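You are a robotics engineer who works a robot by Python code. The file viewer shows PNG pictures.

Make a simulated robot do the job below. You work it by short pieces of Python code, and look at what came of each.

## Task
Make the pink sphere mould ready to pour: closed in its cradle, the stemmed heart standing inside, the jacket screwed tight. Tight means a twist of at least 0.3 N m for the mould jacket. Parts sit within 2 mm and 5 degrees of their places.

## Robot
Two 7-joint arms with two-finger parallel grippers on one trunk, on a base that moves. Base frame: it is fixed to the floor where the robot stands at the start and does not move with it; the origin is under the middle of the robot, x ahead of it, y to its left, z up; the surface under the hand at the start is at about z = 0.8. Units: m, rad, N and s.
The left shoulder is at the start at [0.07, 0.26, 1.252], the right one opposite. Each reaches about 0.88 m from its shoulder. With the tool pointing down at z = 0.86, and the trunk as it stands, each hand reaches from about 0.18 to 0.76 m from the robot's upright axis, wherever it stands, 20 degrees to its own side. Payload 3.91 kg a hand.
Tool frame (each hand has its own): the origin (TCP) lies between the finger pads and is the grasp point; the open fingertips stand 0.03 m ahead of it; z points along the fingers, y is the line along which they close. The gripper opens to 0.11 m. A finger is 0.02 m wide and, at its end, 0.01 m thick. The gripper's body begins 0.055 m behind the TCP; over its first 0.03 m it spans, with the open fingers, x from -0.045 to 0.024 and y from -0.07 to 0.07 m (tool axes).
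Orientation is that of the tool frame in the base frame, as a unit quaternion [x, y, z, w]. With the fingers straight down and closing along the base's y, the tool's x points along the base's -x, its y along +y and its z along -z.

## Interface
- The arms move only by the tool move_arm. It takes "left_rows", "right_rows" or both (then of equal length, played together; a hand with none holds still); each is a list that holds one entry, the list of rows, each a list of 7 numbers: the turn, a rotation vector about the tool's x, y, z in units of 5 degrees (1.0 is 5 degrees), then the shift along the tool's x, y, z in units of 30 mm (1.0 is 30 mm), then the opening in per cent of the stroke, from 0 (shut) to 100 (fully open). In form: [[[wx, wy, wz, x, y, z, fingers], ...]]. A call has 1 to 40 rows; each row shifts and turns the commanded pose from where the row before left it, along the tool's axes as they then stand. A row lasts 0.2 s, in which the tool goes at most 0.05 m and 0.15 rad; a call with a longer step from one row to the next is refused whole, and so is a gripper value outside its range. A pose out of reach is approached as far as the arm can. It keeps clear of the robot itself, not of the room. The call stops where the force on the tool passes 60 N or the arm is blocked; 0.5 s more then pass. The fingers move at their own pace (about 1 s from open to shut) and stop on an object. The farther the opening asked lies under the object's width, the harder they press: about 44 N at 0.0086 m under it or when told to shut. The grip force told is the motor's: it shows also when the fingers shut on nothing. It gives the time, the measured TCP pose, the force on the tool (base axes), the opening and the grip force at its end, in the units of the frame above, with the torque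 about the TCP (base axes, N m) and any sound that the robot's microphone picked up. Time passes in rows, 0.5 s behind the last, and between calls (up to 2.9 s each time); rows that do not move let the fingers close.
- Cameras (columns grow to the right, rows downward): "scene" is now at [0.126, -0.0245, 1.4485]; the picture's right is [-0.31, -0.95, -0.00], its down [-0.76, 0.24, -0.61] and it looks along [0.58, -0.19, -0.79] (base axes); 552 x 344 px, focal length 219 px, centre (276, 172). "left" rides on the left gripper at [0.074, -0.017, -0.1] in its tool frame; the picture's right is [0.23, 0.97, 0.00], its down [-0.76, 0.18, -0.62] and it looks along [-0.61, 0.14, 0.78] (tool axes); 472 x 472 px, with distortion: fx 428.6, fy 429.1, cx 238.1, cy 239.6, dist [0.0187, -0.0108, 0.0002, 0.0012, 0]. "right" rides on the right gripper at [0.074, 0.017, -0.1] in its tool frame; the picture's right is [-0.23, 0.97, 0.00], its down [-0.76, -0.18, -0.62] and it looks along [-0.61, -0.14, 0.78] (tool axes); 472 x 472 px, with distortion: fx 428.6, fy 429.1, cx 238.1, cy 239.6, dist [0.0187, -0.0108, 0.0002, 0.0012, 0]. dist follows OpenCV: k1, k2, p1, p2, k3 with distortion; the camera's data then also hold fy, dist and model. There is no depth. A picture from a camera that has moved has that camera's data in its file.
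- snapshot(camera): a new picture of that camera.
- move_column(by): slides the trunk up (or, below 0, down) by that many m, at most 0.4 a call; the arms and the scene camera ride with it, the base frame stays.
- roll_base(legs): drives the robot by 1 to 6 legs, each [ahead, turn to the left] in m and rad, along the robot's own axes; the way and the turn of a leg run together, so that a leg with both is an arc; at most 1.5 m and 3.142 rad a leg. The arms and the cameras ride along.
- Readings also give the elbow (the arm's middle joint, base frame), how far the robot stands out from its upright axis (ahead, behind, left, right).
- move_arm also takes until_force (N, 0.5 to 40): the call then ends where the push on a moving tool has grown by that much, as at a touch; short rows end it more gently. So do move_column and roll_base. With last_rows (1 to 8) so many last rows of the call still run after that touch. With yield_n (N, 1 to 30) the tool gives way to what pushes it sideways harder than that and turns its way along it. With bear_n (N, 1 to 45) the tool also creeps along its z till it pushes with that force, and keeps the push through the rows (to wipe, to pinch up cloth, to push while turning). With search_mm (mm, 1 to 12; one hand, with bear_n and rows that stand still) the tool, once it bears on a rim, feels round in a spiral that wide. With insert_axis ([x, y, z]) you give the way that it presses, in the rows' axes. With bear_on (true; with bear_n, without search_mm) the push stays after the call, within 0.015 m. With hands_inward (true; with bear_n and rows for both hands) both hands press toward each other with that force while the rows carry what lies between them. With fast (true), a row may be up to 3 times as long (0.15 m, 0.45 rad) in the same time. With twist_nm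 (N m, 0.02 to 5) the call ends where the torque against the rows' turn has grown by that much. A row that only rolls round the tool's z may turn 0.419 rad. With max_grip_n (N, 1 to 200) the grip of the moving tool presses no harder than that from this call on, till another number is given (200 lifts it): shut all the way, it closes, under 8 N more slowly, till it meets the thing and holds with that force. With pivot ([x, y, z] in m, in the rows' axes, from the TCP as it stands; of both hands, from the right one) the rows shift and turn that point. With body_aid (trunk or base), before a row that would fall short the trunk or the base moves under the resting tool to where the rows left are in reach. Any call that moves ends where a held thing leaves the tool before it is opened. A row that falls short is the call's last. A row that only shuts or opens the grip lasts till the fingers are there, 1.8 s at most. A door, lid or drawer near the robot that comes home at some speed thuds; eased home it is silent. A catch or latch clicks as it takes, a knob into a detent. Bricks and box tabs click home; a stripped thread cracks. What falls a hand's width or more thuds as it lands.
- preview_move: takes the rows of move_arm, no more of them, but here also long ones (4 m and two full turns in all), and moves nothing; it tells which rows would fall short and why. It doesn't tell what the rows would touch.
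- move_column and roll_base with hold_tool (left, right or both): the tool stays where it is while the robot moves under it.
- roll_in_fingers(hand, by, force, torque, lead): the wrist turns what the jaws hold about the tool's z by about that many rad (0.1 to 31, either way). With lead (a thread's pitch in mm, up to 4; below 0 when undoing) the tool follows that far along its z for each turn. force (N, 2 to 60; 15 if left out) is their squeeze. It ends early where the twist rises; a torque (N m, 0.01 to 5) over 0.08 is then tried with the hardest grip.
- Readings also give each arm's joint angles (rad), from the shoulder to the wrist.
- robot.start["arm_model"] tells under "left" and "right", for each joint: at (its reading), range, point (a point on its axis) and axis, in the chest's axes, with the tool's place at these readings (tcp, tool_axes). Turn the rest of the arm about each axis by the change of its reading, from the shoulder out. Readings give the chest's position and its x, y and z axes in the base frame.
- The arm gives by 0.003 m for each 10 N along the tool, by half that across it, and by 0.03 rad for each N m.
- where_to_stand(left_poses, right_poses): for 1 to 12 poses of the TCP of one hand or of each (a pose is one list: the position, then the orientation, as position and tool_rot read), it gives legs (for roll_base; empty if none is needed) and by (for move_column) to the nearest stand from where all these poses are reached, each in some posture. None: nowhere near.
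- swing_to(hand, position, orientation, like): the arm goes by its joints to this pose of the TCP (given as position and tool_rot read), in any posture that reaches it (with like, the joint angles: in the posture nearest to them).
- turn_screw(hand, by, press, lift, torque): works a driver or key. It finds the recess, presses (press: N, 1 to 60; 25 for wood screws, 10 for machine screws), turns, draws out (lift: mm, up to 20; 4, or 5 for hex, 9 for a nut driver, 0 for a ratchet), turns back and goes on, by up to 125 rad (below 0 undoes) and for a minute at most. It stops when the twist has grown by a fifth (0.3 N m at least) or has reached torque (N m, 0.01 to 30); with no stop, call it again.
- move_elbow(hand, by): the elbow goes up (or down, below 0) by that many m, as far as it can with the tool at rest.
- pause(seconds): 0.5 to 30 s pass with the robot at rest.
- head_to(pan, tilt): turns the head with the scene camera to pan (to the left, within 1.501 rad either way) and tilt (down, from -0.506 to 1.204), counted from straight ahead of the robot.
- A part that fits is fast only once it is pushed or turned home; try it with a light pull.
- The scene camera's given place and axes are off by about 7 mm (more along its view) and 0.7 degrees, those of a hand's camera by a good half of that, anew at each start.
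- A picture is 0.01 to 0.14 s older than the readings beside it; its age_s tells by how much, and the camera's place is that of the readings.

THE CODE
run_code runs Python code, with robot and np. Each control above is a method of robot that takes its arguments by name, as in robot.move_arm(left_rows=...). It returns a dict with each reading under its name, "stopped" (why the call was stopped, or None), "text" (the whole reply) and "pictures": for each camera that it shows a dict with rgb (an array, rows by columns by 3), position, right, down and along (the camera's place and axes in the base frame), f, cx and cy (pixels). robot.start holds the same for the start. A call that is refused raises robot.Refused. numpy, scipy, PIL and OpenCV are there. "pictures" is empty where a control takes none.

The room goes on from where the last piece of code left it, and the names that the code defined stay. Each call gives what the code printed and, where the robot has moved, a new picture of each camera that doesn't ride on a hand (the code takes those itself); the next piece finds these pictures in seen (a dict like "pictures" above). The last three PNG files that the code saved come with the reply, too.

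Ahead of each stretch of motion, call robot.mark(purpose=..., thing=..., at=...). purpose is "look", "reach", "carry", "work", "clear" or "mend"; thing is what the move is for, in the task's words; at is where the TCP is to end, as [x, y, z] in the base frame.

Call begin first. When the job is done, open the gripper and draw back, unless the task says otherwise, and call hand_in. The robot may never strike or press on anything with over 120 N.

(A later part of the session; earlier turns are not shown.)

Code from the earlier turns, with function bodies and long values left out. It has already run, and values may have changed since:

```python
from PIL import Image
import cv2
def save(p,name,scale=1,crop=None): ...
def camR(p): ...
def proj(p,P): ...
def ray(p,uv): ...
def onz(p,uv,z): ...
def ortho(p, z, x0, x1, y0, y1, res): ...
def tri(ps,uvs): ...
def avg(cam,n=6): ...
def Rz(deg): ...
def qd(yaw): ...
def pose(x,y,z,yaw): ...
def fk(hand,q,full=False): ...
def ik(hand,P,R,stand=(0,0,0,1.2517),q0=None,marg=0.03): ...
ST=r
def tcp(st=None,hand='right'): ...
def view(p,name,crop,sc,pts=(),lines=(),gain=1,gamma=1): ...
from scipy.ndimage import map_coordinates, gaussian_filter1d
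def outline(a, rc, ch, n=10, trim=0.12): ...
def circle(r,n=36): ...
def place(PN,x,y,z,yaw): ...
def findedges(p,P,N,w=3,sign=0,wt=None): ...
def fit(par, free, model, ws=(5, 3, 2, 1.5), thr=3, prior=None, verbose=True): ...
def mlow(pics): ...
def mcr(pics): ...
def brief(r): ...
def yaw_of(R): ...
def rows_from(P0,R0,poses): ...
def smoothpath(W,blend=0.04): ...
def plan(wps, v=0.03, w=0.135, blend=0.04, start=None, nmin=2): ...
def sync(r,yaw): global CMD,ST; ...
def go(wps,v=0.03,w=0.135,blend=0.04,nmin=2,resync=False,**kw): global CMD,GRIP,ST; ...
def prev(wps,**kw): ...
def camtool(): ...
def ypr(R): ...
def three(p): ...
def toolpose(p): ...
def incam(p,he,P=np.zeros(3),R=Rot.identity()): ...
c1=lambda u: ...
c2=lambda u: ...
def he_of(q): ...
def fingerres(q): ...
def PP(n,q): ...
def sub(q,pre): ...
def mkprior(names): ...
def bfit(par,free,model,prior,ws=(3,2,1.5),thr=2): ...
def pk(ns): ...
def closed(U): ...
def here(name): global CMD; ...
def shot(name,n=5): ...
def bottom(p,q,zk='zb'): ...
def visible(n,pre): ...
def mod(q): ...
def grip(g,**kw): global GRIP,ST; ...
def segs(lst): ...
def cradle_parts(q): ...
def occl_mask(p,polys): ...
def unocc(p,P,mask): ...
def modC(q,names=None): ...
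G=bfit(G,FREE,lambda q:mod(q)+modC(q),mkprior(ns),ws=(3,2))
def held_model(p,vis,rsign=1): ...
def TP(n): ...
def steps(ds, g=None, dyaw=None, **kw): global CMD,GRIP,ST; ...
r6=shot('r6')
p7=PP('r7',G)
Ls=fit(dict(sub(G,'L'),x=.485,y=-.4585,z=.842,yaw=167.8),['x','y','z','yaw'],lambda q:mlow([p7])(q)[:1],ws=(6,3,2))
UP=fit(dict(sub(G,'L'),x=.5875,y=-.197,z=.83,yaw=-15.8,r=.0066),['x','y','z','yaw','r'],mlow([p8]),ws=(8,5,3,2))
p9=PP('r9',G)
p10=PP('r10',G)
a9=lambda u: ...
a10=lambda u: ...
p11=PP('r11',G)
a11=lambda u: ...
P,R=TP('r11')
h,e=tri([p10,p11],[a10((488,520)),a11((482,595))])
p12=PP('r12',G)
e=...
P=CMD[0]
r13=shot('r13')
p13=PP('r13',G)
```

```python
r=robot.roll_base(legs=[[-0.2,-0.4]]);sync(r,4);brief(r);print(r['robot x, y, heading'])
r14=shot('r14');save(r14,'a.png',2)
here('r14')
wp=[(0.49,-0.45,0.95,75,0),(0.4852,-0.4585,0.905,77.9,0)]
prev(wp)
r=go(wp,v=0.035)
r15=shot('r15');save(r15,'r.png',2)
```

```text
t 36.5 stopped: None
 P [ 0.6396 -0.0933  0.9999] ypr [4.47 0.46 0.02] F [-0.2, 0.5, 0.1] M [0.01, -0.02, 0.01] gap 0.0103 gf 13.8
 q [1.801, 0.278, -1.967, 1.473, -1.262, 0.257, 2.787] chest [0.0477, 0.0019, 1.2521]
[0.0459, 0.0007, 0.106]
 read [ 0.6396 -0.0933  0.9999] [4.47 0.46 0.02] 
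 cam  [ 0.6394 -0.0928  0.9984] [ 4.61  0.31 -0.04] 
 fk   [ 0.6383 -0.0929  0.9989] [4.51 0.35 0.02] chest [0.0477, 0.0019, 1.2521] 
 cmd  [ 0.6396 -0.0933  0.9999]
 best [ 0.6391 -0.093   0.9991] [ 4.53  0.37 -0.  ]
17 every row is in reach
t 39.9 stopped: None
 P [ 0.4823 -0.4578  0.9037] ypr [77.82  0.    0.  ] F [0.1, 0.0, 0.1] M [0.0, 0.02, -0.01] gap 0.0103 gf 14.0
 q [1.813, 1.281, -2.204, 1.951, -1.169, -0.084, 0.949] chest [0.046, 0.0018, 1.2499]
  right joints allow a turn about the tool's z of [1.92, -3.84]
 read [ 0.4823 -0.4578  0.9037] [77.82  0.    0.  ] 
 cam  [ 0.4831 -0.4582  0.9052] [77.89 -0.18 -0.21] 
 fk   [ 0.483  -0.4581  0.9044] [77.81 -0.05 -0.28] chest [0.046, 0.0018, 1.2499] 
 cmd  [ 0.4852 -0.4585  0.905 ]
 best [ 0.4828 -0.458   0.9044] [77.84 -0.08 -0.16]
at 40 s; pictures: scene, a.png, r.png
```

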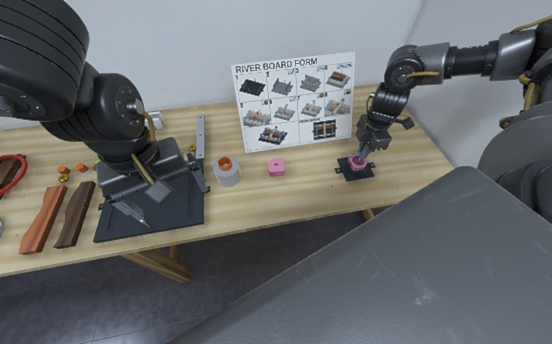

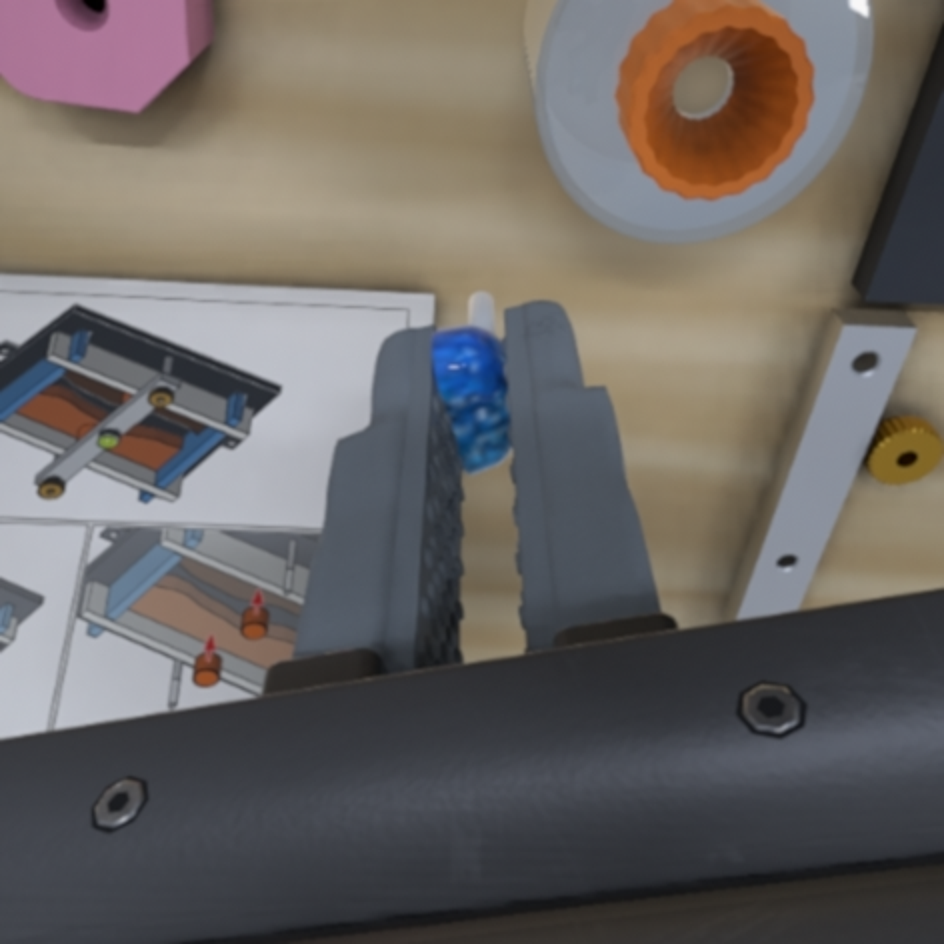

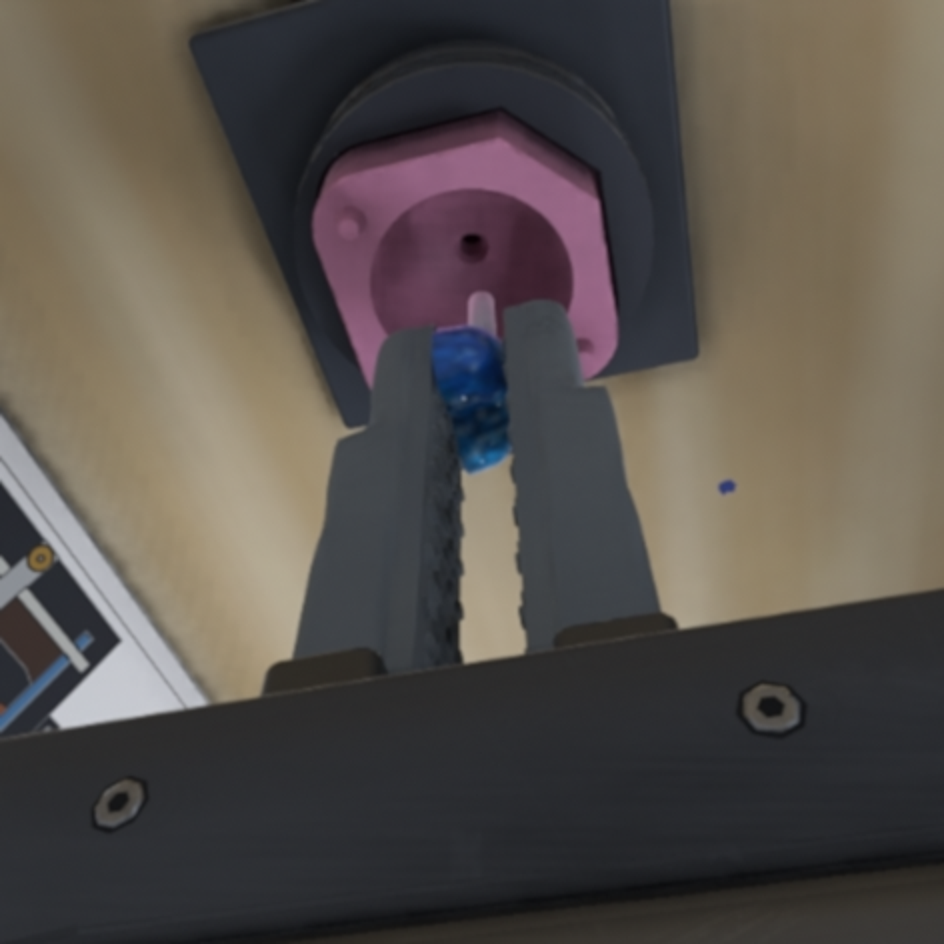

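```python
p15=PP('r15',G);P,R=TP('r15')
def polymask(polys,d=7):
    m=np.zeros((472,472),np.uint8)
    for pl in polys: cv2.fillPoly(m,[np.array(pl,np.int32)//2],1)
    return cv2.dilate(m,np.ones((d,d),np.uint8))>0
mH=polymask([[(378,335),(465,322),(465,290),(565,298),(585,385),(612,388),(680,640),(280,680),(335,440),(372,420)]])
def maskedlow(p,q0,mask):
    vs=[unocc(p,P_,mask) for _,P_,N,s in mlow([p])(q0)]
    return lambda q:[(p,P_[v],N[v],0) for (_,P_,N,s),v in zip(mlow([p])(q),vs)]
mm=maskedlow(p15,Ls,mH);L15=fit(Ls,['x','y','z','yaw'],mm,ws=(5,3,2))
L15f=fit(dict(L15,z=.8413),['x','y','yaw'],mm,ws=(3,2))
print('hole px on z',onz(p15,[(473/2-.5,248/2-.5)],L15['z']-.0207))
ct=incam(r13,he_of(G))
def ontoolz(uv,z): return onz(ct,uv,z)
for zt in (.053,.055,.057,.059): print(zt,ontoolz([a11((484,548)),a11((446,552)),a11((523,545)),a11((484,512))],zt).round(4).tolist())
print('stem at block top',ontoolz([a11((486,588)),a11((486,545))],.047))
hole=np.array([L15['x'],L15['y'],L15['z']-.0207]);print('hole in tool',R.inv().apply(hole-P))
view(p15,'a.png',(145,40,325,200),6,[u for p,P_,N,s in mm(L15) for u in proj(p,P_)]+list(proj(p15,place(circle(.0035,12),*hole,0)[0]))+list(proj(ct,place(circle(.0025,12),0,0,.056,0)[0])),gamma=.7)
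```

```text
{'x': (0.4848, 0.0), 'y': (-0.458, 0.0001), 'z': (0.8433, 0.0001), 'yaw': (167.777, 0.1632)} n 67 med 0.184
{'x': (0.4851, 0.0), 'y': (-0.4575, 0.0), 'yaw': (168.0428, 0.2993)} n 67 med 0.659
hole px on z [[ 0.4847 -0.4576  0.8226]]
0.053 [[0.0002, 0.0002, 0.053], [0.0005, -0.0023, 0.053], [-0.0002, 0.0028, 0.053], [0.0027, 0.0008, 0.053]]
0.055 [[-0.0008, 0.0, 0.055], [-0.0005, -0.0025, 0.055], [-0.0012, 0.0026, 0.055], [0.0017, 0.0006, 0.055]]
0.057 [[-0.0018, -0.0002, 0.057], [-0.0015, -0.0027, 0.057], [-0.0022, 0.0024, 0.057], [0.0008, 0.0004, 0.057]]
0.059 [[-0.0028, -0.0004, 0.059], [-0.0025, -0.003, 0.059], [-0.0032, 0.0022, 0.059], [-0.0002, 0.0002, 0.059]]
stem at block top [[0.0005 0.0003 0.047 ]
 [0.0034 0.001  0.047 ]]
hole in tool [-0.0003 -0.0018  0.0819]
at 40 s; pictures: a.png
```

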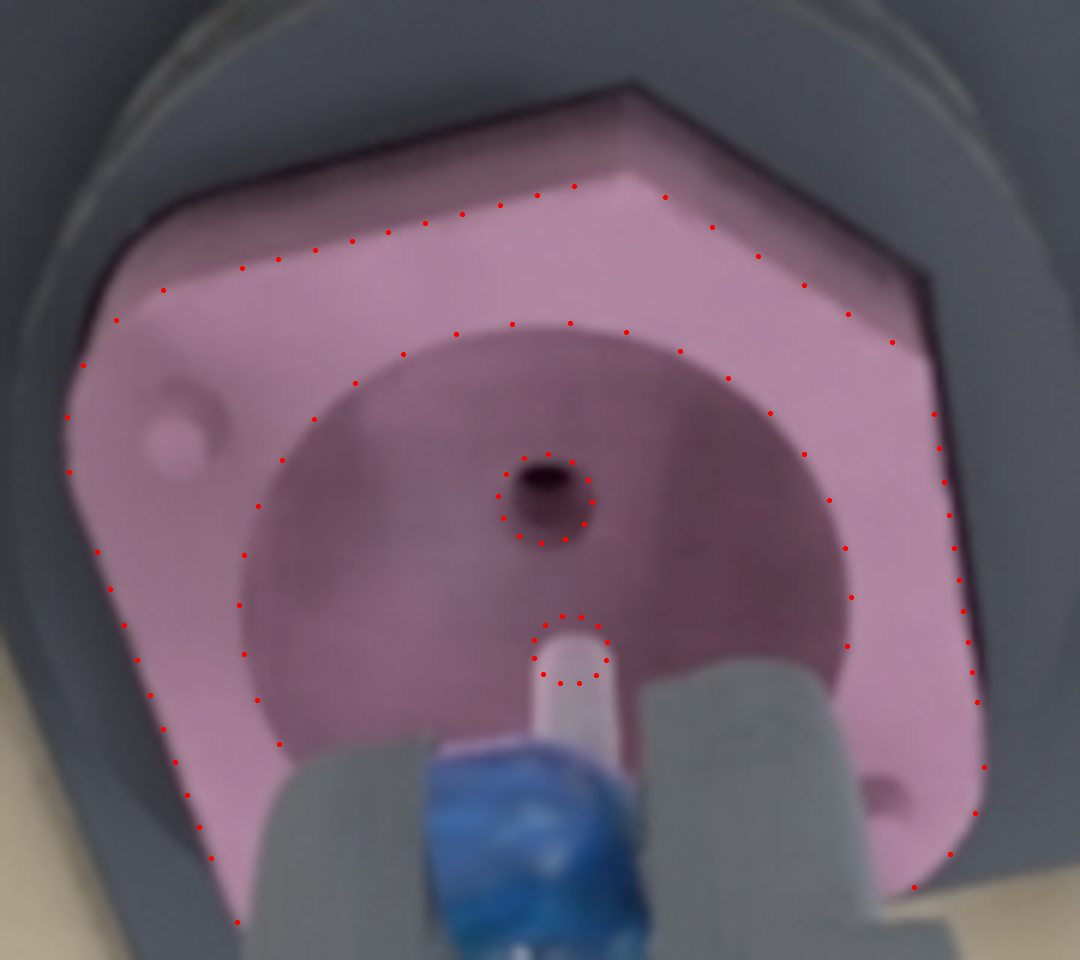

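```python
here('r15')
tip=P+R.apply([0.0,0.0002,0.054]);d=hole-tip+np.array([0,0.0002,0]);print(d)
r=steps([(d[0]*f,d[1]*f,-z) for f,z in ((.3,.004),(.4,.008),(.3,.008),(0,.004))])
r16=shot('r16');p16=PP('r16',G);P,R=TP('r16')
mm=maskedlow(p16,L15,mH);L16=fit(L15,['x','y','z','yaw'],mm,ws=(5,3,2))
hole=np.array([L16['x'],L16['y'],L16['z']-.0207]);print('hole in tool',R.inv().apply(hole-P))
view(p16,'a.png',(145,60,335,230),6,[u for p,P_,N,s in mm(L16) for u in proj(p,P_)]+list(proj(p16,place(circle(.0035,12),*hole,0)[0])),gamma=.7)
```

```text
[ 0.0021  0.0001 -0.0279]
t 41.1 stopped: None
 P [ 0.4856 -0.4581  0.8804] ypr [77.82  0.    0.  ] F [-0.3, -0.1, -0.4] M [-0.04, 0.0, 0.02] gap 0.0103 gf 13.3
 q [1.662, 1.269, -2.112, 1.906, -1.129, -0.12, 0.92] chest [0.0469, 0.0019, 1.2521]
  right joints allow a turn about the tool's z of [2.094, -3.84]
 read [ 0.4856 -0.4581  0.8804] [77.82  0.    0.  ] 
 cam  [ 0.4845 -0.4586  0.8799] [77.9  -0.05 -0.13] 
 fk   [ 0.4849 -0.4571  0.8798] [77.83 -0.05 -0.11] chest [0.0469, 0.0019, 1.2521] 
 cmd  [ 0.4856 -0.4581  0.8804]
 best [ 0.485  -0.4579  0.88  ] [77.85 -0.03 -0.08]
{'x': (0.4846, 0.0), 'y': (-0.4582, 0.0), 'z': (0.8431, 0.0001), 'yaw': (167.6695, 0.161)} n 63 med 0.214
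hole in tool [0.0004 0.0003 0.0577]
at 41 s; pictures: scene, a.png
```

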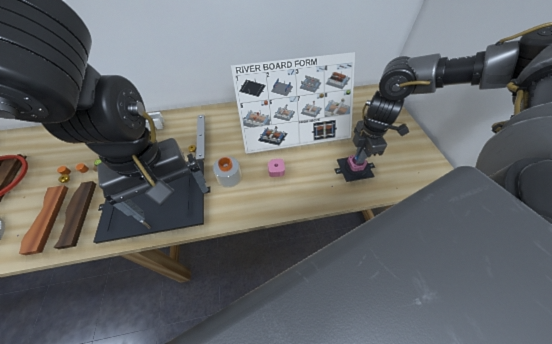

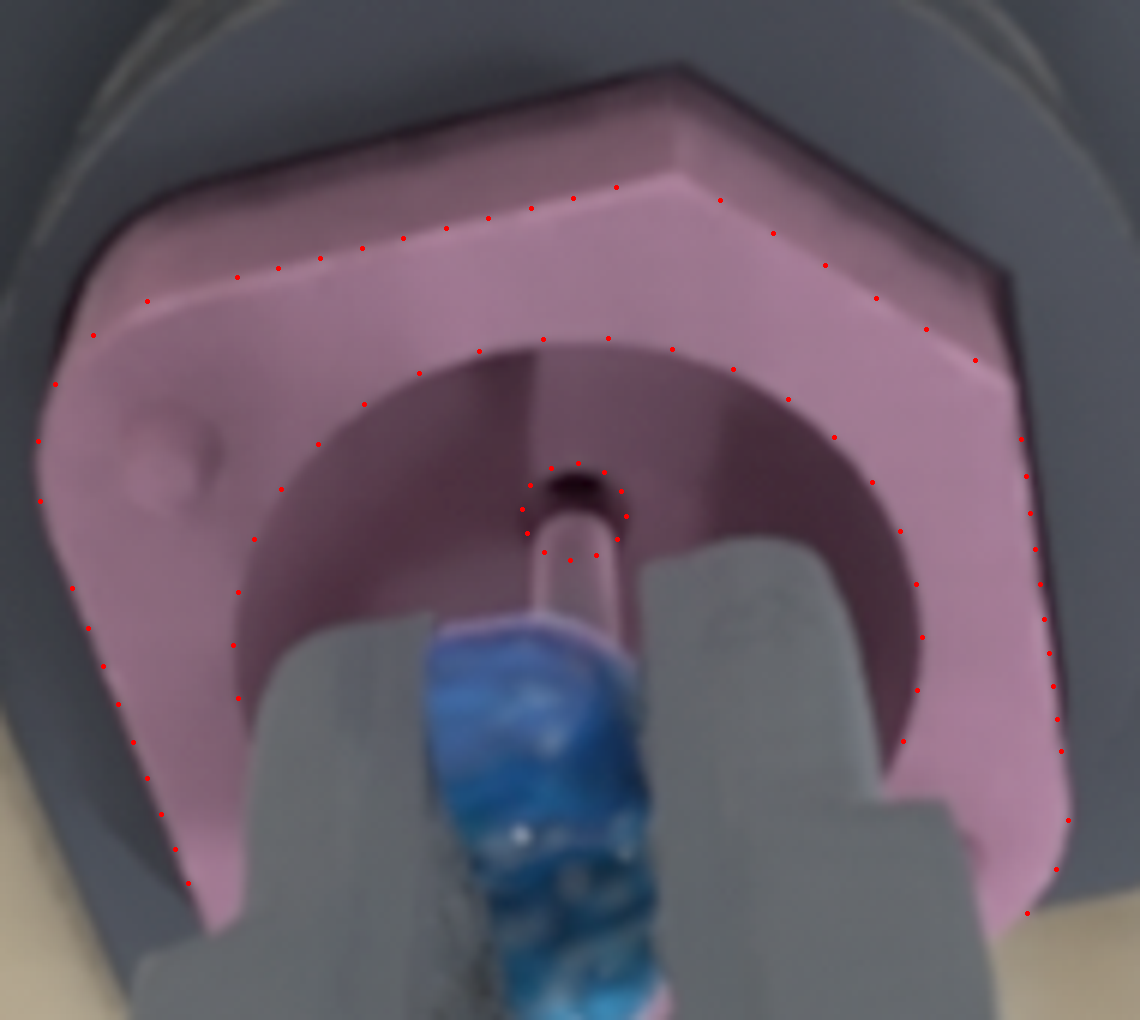

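```python
here('r16')
r=steps([(0,0,-.001)]*15,until_force=4)
r17=shot('r17');p17=PP('r17',G);P,R=TP('r17')
mm=maskedlow(p17,L16,mH);L17=fit(L16,['x','y','z','yaw'],mm,ws=(5,3,2))
hole=np.array([L17['x'],L17['y'],L17['z']-.0207]);print('hole in tool',R.inv().apply(hole-P))
view(p17,'a.png',(135,70,345,250),5.5,gamma=.7)
```

```text
t 43.2 stopped: stopped in row 8 (right hand): the force on the tool changed by as much as was asked; the commanded pose now lies on the row's line, as far along as the tool got
 P [ 0.484  -0.4595  0.8752] ypr [77.82  0.    0.  ] F [-0.4, 0.6, 0.5] M [0.03, 0.02, 0.0] gap 0.0103 gf 13.6
 q [1.649, 1.265, -2.114, 1.897, -1.115, -0.126, 0.913] chest [0.0468, 0.002, 1.2521]
  right joints allow a turn about the tool's z of [2.094, -3.84]
  stopped in row 8 (right hand) the force on the tool changed by as much as was asked; the commanded pose now lies on the row's line, as far along as the tool got
 read [ 0.484  -0.4595  0.8752] [77.82  0.    0.  ] 
 cam  [ 0.4853 -0.4586  0.8756] [77.88 -0.11 -0.18] 
 fk   [ 0.4854 -0.4577  0.8753] [77.9   0.02 -0.22] chest [0.0468, 0.002, 1.2521] 
 cmd  [ 0.484  -0.4595  0.8752]
 best [ 0.4849 -0.4586  0.8754] [77.87 -0.03 -0.14]
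{'x': (0.4848, 0.0), 'y': (-0.4583, 0.0001), 'z': (0.8432, 0.0001), 'yaw': (167.7442, 0.177)} n 59 med 0.244
hole in tool [-0.0002  0.0003  0.0529]
at 43 s; pictures: scene, a.png
```

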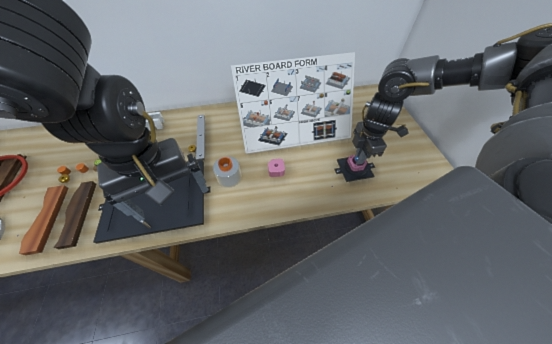

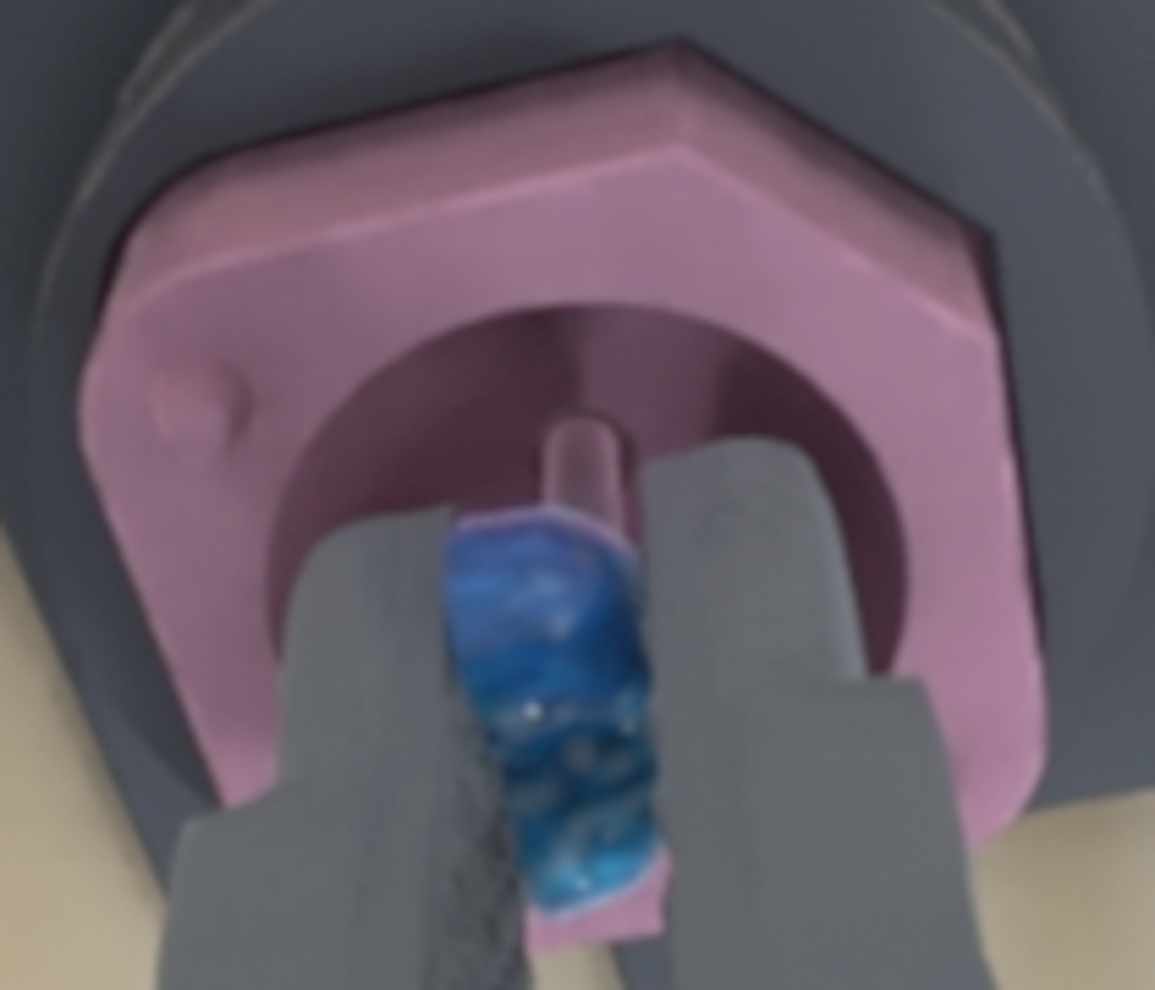

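```python
def strip(ps,crop,sc,name,**kw):
    Image.fromarray(np.hstack([np.array(view(p,None,crop,sc,**kw)) for p in ps])).save(name)
strip([r13,r16,r17],(210,135,265,245),8,'a.png',gamma=.7)
view(r6,'b.png',(220,145,260,185),20,gamma=.6)
```

```text
at 43 s; pictures: a.png, b.png
```

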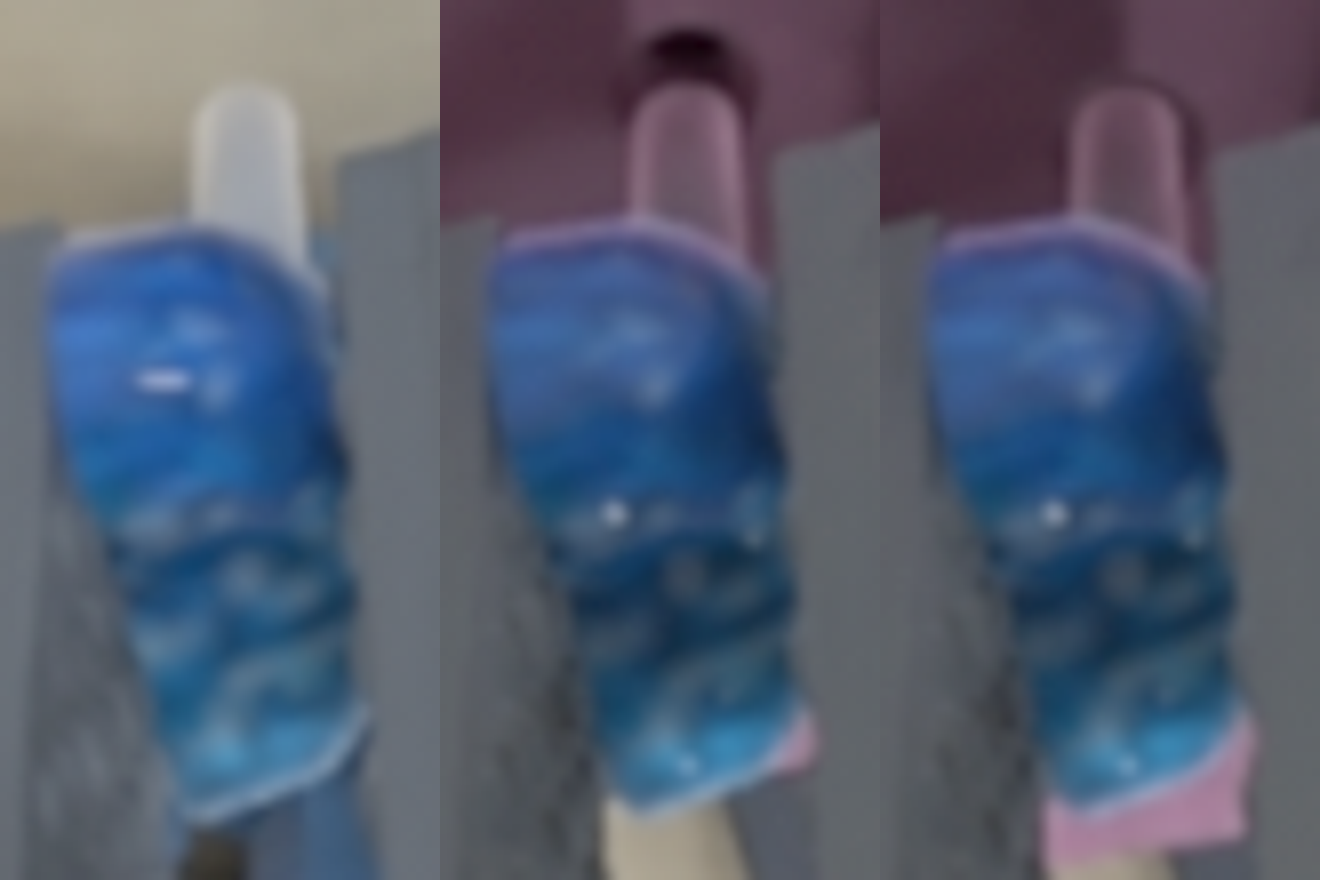

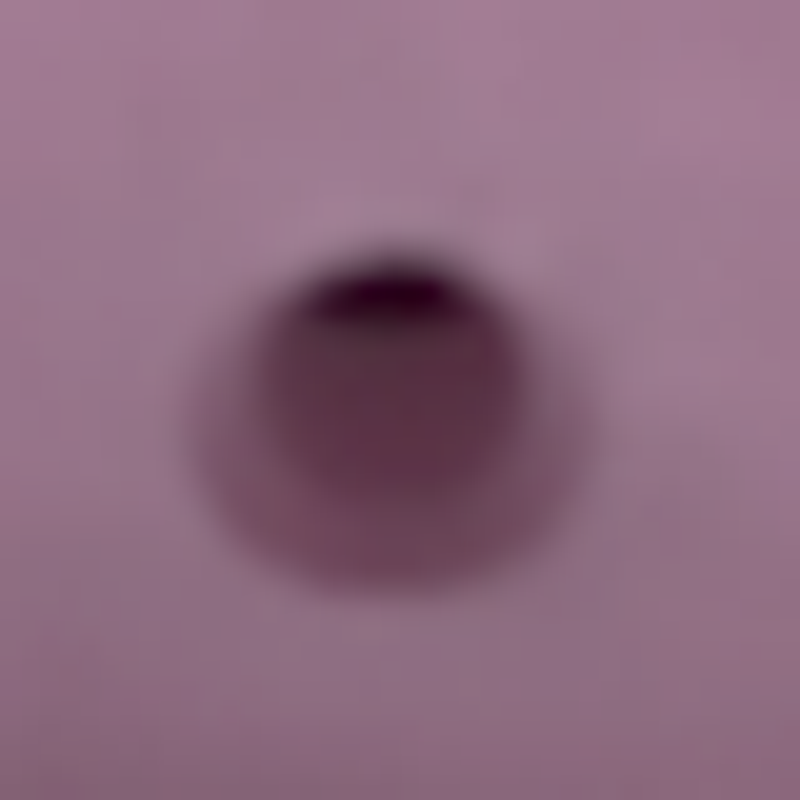

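```python
here('r17');dy=CMD[1].apply([0,0.0002,0])
robot.mark(purpose="work",thing="stemmed heart",at=[0.4848,-0.4583,0.869])
r=steps([dy]+[(0,0,0)]*7,bear_n=10,max_grip_n=20)
r18=shot('r18');p18=PP('r18',G);P,R=TP('r18')
mm=maskedlow(p18,L17,mH);L18=fit(L17,['x','y','z','yaw'],mm,ws=(5,3,2))
hole=np.array([L18['x'],L18['y'],L18['z']-.0207]);print('hole in tool',R.inv().apply(hole-P))
view(p18,'a.png',(135,70,345,260),5,gamma=.7);strip([r17,r18],(210,135,265,245),8,'b.png',gamma=.7)
```

```text
t 44.9 stopped: None
 P [ 0.4844 -0.4574  0.87  ] ypr [77.82  0.31 -0.2 ] F [-1.6, -2.4, 11.0] M [-0.07, 0.06, -0.03] gap 0.0104 gf 23.4
 q [1.63, 1.257, -2.114, 1.885, -1.101, -0.133, 0.911] chest [0.0446, 0.0021, 1.2522]
  left_mean force [0.18, 0.09, -0.01]
  right_mean force [-1.28, -2.4, 6.19]
  right joints allow a turn about the tool's z of [2.094, -3.84]
 read [ 0.4844 -0.4574  0.87  ] [77.82  0.31 -0.2 ] 
 cam  [ 0.4842 -0.457   0.8683] [77.89  0.28 -0.31] 
 fk   [ 0.484  -0.4583  0.8699] [77.75  0.28 -0.25] chest [0.0446, 0.0021, 1.2522] 
 cmd  [ 0.4844 -0.4574  0.87  ]
 best [ 0.4842 -0.4576  0.8694] [77.82  0.29 -0.25]
{'x': (0.4842, 0.0), 'y': (-0.4577, 0.0001), 'z': (0.8428, 0.0001), 'yaw': (167.53, 0.1715)} n 58 med 0.222
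hole in tool [-0.0001  0.0002  0.0473]
at 45 s; pictures: scene, a.png, b.png
```

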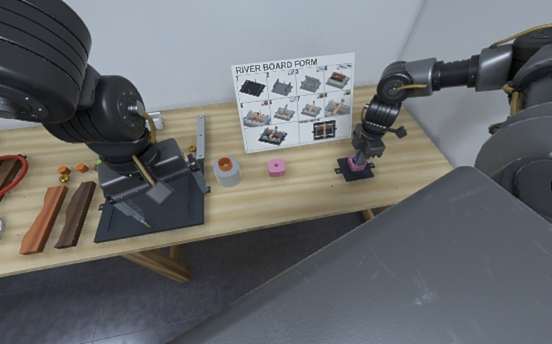

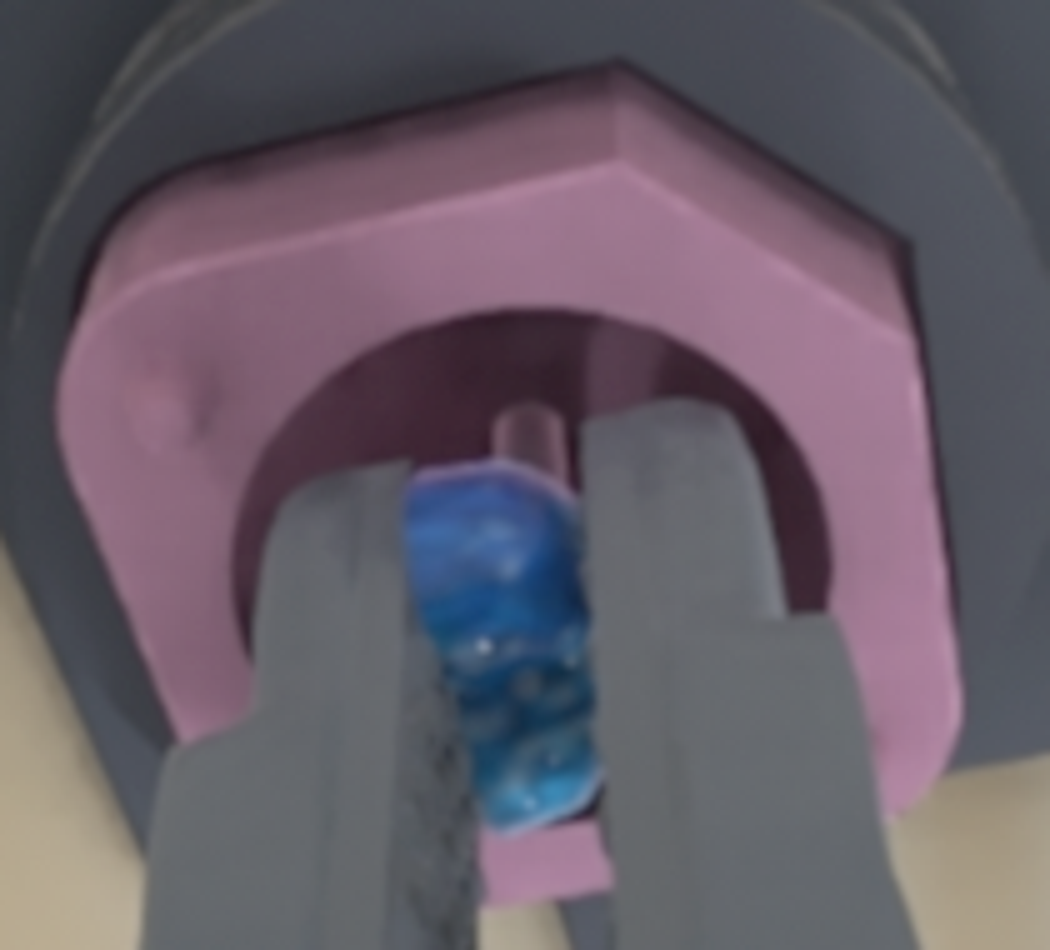

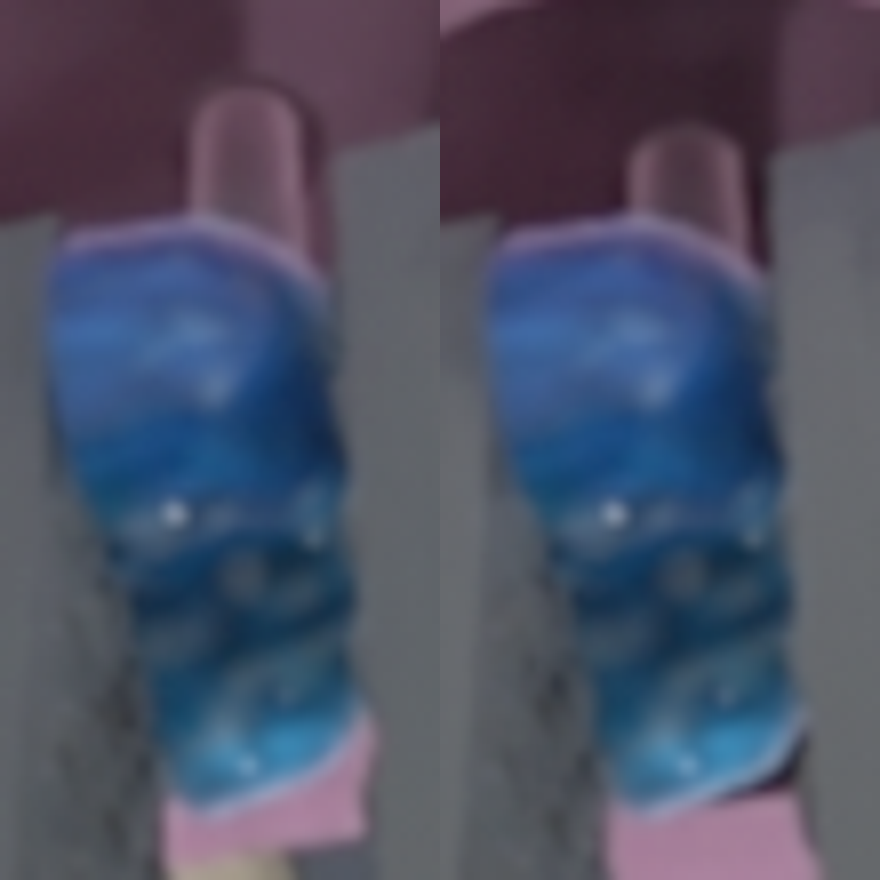

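```python
def holeprofile(p,q):
    c=np.array([q['x'],q['y']]);d=c-p['position'][:2];d/=np.linalg.norm(d);out=[]
    for dep in np.arange(0,13.1,1):
        uv=proj(p,[[*(c+d*.0025),q['z']-.0208-dep*1e-3]]);out.append(map_coordinates(p['rgb'].astype(float).mean(2),[uv[:,1],uv[:,0]],order=3)[0])
    return np.round(out,0)
print(holeprofile(p7,Ls));print(holeprofile(p15,L15));print(holeprofile(PP('r1',G),sub(G,'L')));print(holeprofile(p16,L16))
ims=[]
for p,q,crop in ((p7,Ls,(218,146,258,186)),(p15,L15,(216,103,256,143)),(PP('r1',G),sub(G,'L'),(222,70,262,110))):
    ims.append(np.array(view(p,None,crop,10,gamma=.6,lines=[closed(proj(p,place(circle(rr,24),q['x'],q['y'],q['z']-.0208-dz,0)[0])) for rr,dz in ((.0037,-.0003),(.0025,.008))])))
Image.fromarray(np.hstack(ims)).save('a.png')
```

```text
[ 42.  38.  35.  32.  30.  29.  28.  19.   7.  11.  53.  90. 102. 102.]
[41. 33. 28. 26. 25. 25. 22. 16.  9.  5.  4.  7. 27. 50.]
[70. 62. 57. 55. 54. 53. 50. 44. 35. 28. 24. 23. 23. 24.]
[61. 64. 65. 66. 60. 39. 19. 12.  7.  5.  6. 24. 49. 61.]
at 45 s; pictures: a.png
```

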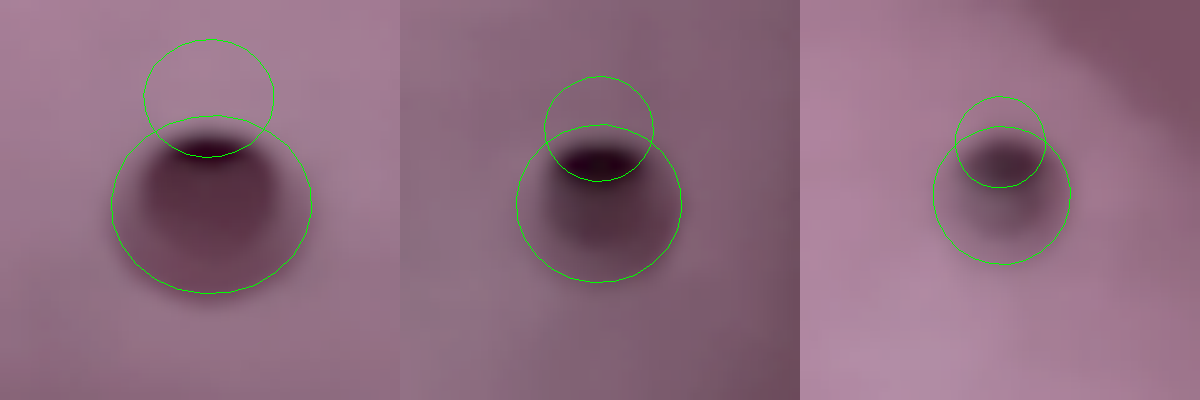

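```python
r=steps([(0,0,0)]*4,bear_n=15)
r19=shot('r19');p19=PP('r19',G);P,R=TP('r19')
mm=maskedlow(p19,L18,mH);L19=fit(L18,['x','y','z','yaw'],mm,ws=(5,3,2))
hole=np.array([L19['x'],L19['y'],L19['z']-.0207]);print('hole in tool',R.inv().apply(hole-P))
strip([r18,r19],(150,90,330,260),3.5,'b.png',gamma=.7)
```

```text
t 46.0 stopped: None
 P [ 0.4843 -0.4573  0.8699] ypr [77.82  0.22 -0.27] F [-1.5, -2.0, 13.0] M [-0.09, 0.07, 0.01] gap 0.0104 gf 24.3
 q [1.627, 1.257, -2.112, 1.885, -1.1, -0.134, 0.908] chest [0.0442, 0.0026, 1.2522]
  left_mean force [-0.19, -0.14, -0.03]
  right_mean force [-1.18, -2.91, 13.51]
  right joints allow a turn about the tool's z of [2.094, -3.84]
 read [ 0.4843 -0.4573  0.8699] [77.82  0.22 -0.27] 
 cam  [ 0.4841 -0.4569  0.8683] [77.9   0.28 -0.4 ] 
 fk   [ 0.4836 -0.4577  0.8697] [77.93  0.27 -0.29] chest [0.0442, 0.0026, 1.2522] 
 cmd  [ 0.4843 -0.4573  0.8699]
 best [ 0.484  -0.4573  0.8693] [77.88  0.26 -0.32]
{'x': (0.4841, 0.0), 'y': (-0.4575, 0.0), 'z': (0.8426, 0.0001), 'yaw': (167.545, 0.1735)} n 57 med 0.251
hole in tool [-0.0001  0.0002  0.0474]
at 46 s; pictures: scene, b.png
```

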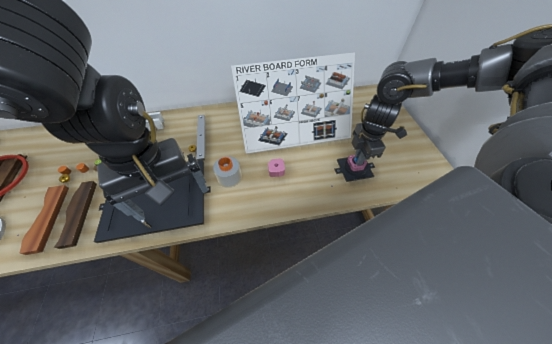

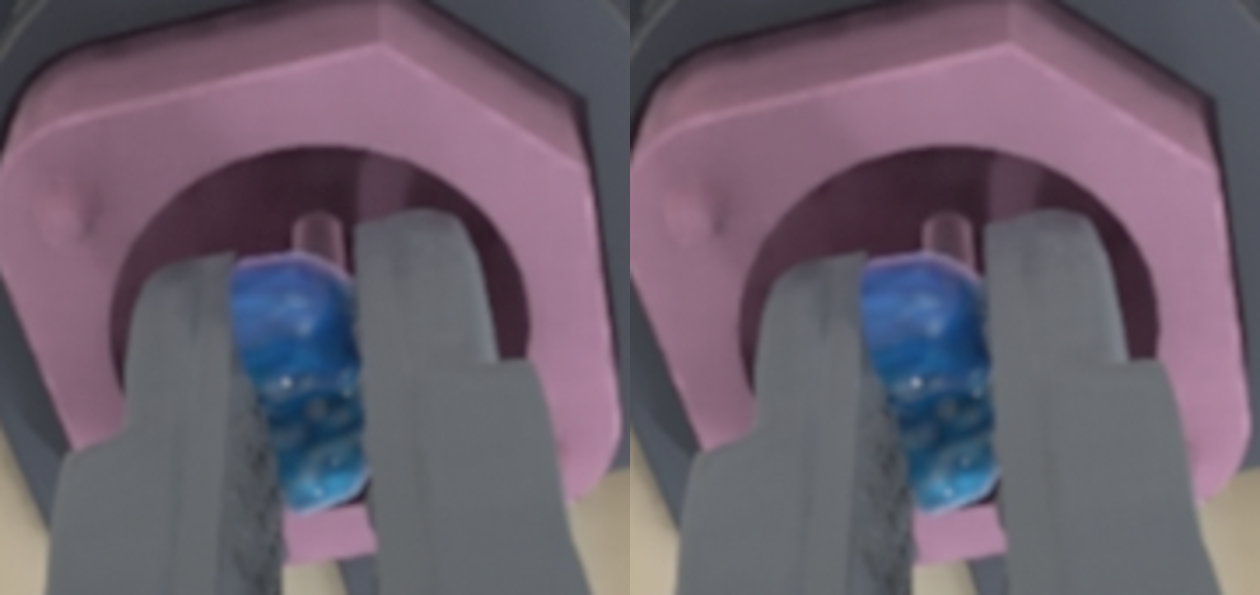

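```python
robot.mark(purpose="clear",thing="stemmed heart",at=[0.4845,-0.458,0.91])
r=grip(14)
r20=shot('r20');here('r20')
r=steps([(0,0,z) for z in (.003,.006,.009,.012,.010,.005)],g=[14,14,14,14,25,40])
r21=shot('r21');strip([r20,r21],(140,60,340,260),3.3,'b.png',gamma=.7)
```

```text
t 47.5 stopped: None
 P [ 0.4849 -0.4578  0.8699] ypr [78.07  0.23 -0.11] F [0.0, 0.2, -0.4] M [-0.01, 0.0, 0.01] gap 0.0153 gf 0.2
 q [1.628, 1.258, -2.11, 1.888, -1.105, -0.133, 0.909] chest [0.0469, 0.0004, 1.2525]
  left_mean force [0.29, -0.08, 0.09]
  right_mean force [-0.49, -0.14, -0.14]
  right joints allow a turn about the tool's z of [2.094, -3.84]
 read [ 0.4849 -0.4578  0.8699] [78.07  0.23 -0.11] 
 cam  [ 0.4863 -0.4595  0.8699] [77.9   0.12 -0.17] 
 fk   [ 0.485  -0.4593  0.8698] [78.01  0.28 -0.08] chest [0.0469, 0.0004, 1.2525] 
 cmd  [ 0.4843 -0.4573  0.8699]
 best [ 0.4854 -0.4588  0.8699] [77.99  0.21 -0.12]
t 48.9 stopped: None
 P [ 0.4863 -0.4588  0.9086] ypr [77.82 -0.11 -0.23] F [-0.6, 0.0, 0.8] M [0.0, 0.01, -0.03] gap 0.0441 gf 0.0
 q [1.714, 1.3, -2.058, 1.946, -1.227, -0.093, 0.937] chest [0.0467, 0.0007, 1.2525]
  right joints allow a turn about the tool's z of [2.094, -3.84]
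 read [ 0.4863 -0.4588  0.9086] [77.82 -0.11 -0.23] 
 cam  [ 0.4841 -0.4585  0.9084] [78.   -0.11 -0.24] 
 fk   [ 0.4845 -0.4597  0.9095] [77.89 -0.07 -0.29] chest [0.0467, 0.0007, 1.2525] 
 cmd  [ 0.4863 -0.4588  0.9086]
 best [ 0.485  -0.459   0.9088] [77.9  -0.1  -0.25]
at 49 s; pictures: scene, b.png
```

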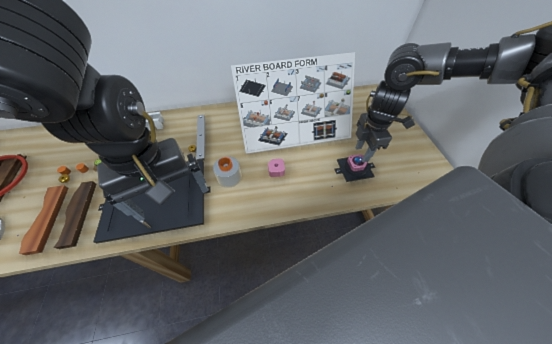

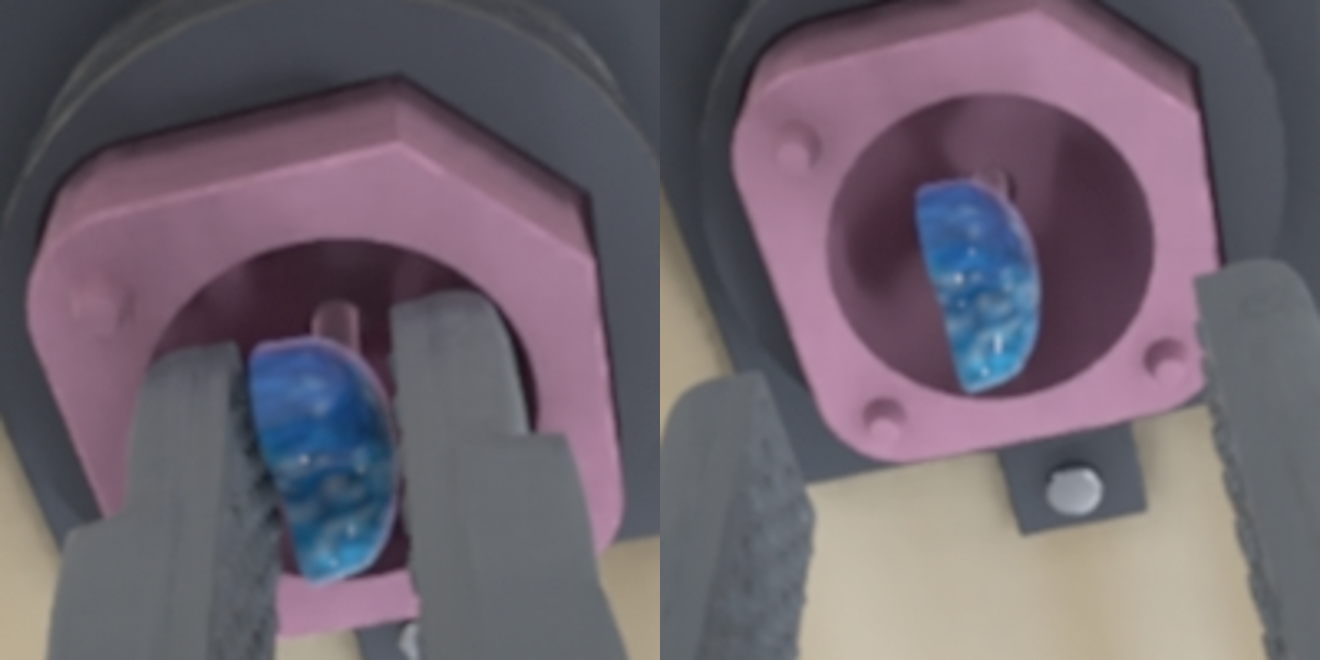

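```python
p21=PP('r21',G);m21=polymask([[(600,275),(690,275),(720,600),(600,600)],[(260,335),(380,335),(380,700),(200,700)],[(440,340),(500,340),(500,365),(440,365)]])
L21=fit(L19,['x','y','z','yaw'],maskedlow(p21,L19,m21),ws=(5,3,2))
here('r21')
robot.mark(purpose="reach",thing="upper mould half",at=[0.5885,-0.1955,0.843])
r=go([(0.535,-0.335,0.935,76,60),(0.5885,-0.1955,0.905,73.4,70)],blend=0.1,v=0.035)
r22=shot('r22');p22=PP('r22',G)
U22=fit(UP,['x','y','z','yaw','r'],mlow([p22]),ws=(8,5,3,2))
view(p22,'r.png',(0,0,472,472),2,[u for p,P_,N,s in mlow([p22])(U22) for u in proj(p,P_)])
```

```text
{'x': (0.4852, 0.0), 'y': (-0.4587, 0.0001), 'z': (0.8426, 0.0001), 'yaw': (167.6216, 0.1933)} n 79 med 0.197
t 51.6 stopped: None
 P [ 0.589  -0.1954  0.9051] ypr [73.17  0.23  0.46] F [0.1, 0.2, 0.1] M [0.02, 0.02, 0.01] gap 0.0782 gf 0.0
 q [1.623, 0.565, -1.958, 1.73, -1.213, -0.005, 1.552] chest [0.0467, 0.0004, 1.2478]
  right joints allow a turn about the tool's z of [1.396, -4.712]
 read [ 0.589  -0.1954  0.9051] [73.17  0.23  0.46] 
 cam  [ 0.5906 -0.1957  0.9044] [73.2   0.27  0.3 ] 
 fk   [ 0.5879 -0.196   0.9036] [73.21  0.2   0.41] chest [0.0467, 0.0004, 1.2478] 
 cmd  [ 0.5885 -0.1955  0.905 ]
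 best [ 0.5892 -0.1957  0.9044] [73.19  0.23  0.39]
{'x': (0.5889, 0.0), 'y': (-0.1948, 0.0001), 'z': (0.83, 0.0001), 'yaw': (-16.2055, 0.1658), 'r': (0.0072, 0.0)} n 97 med 0.231
at 52 s; pictures: scene, r.png
```

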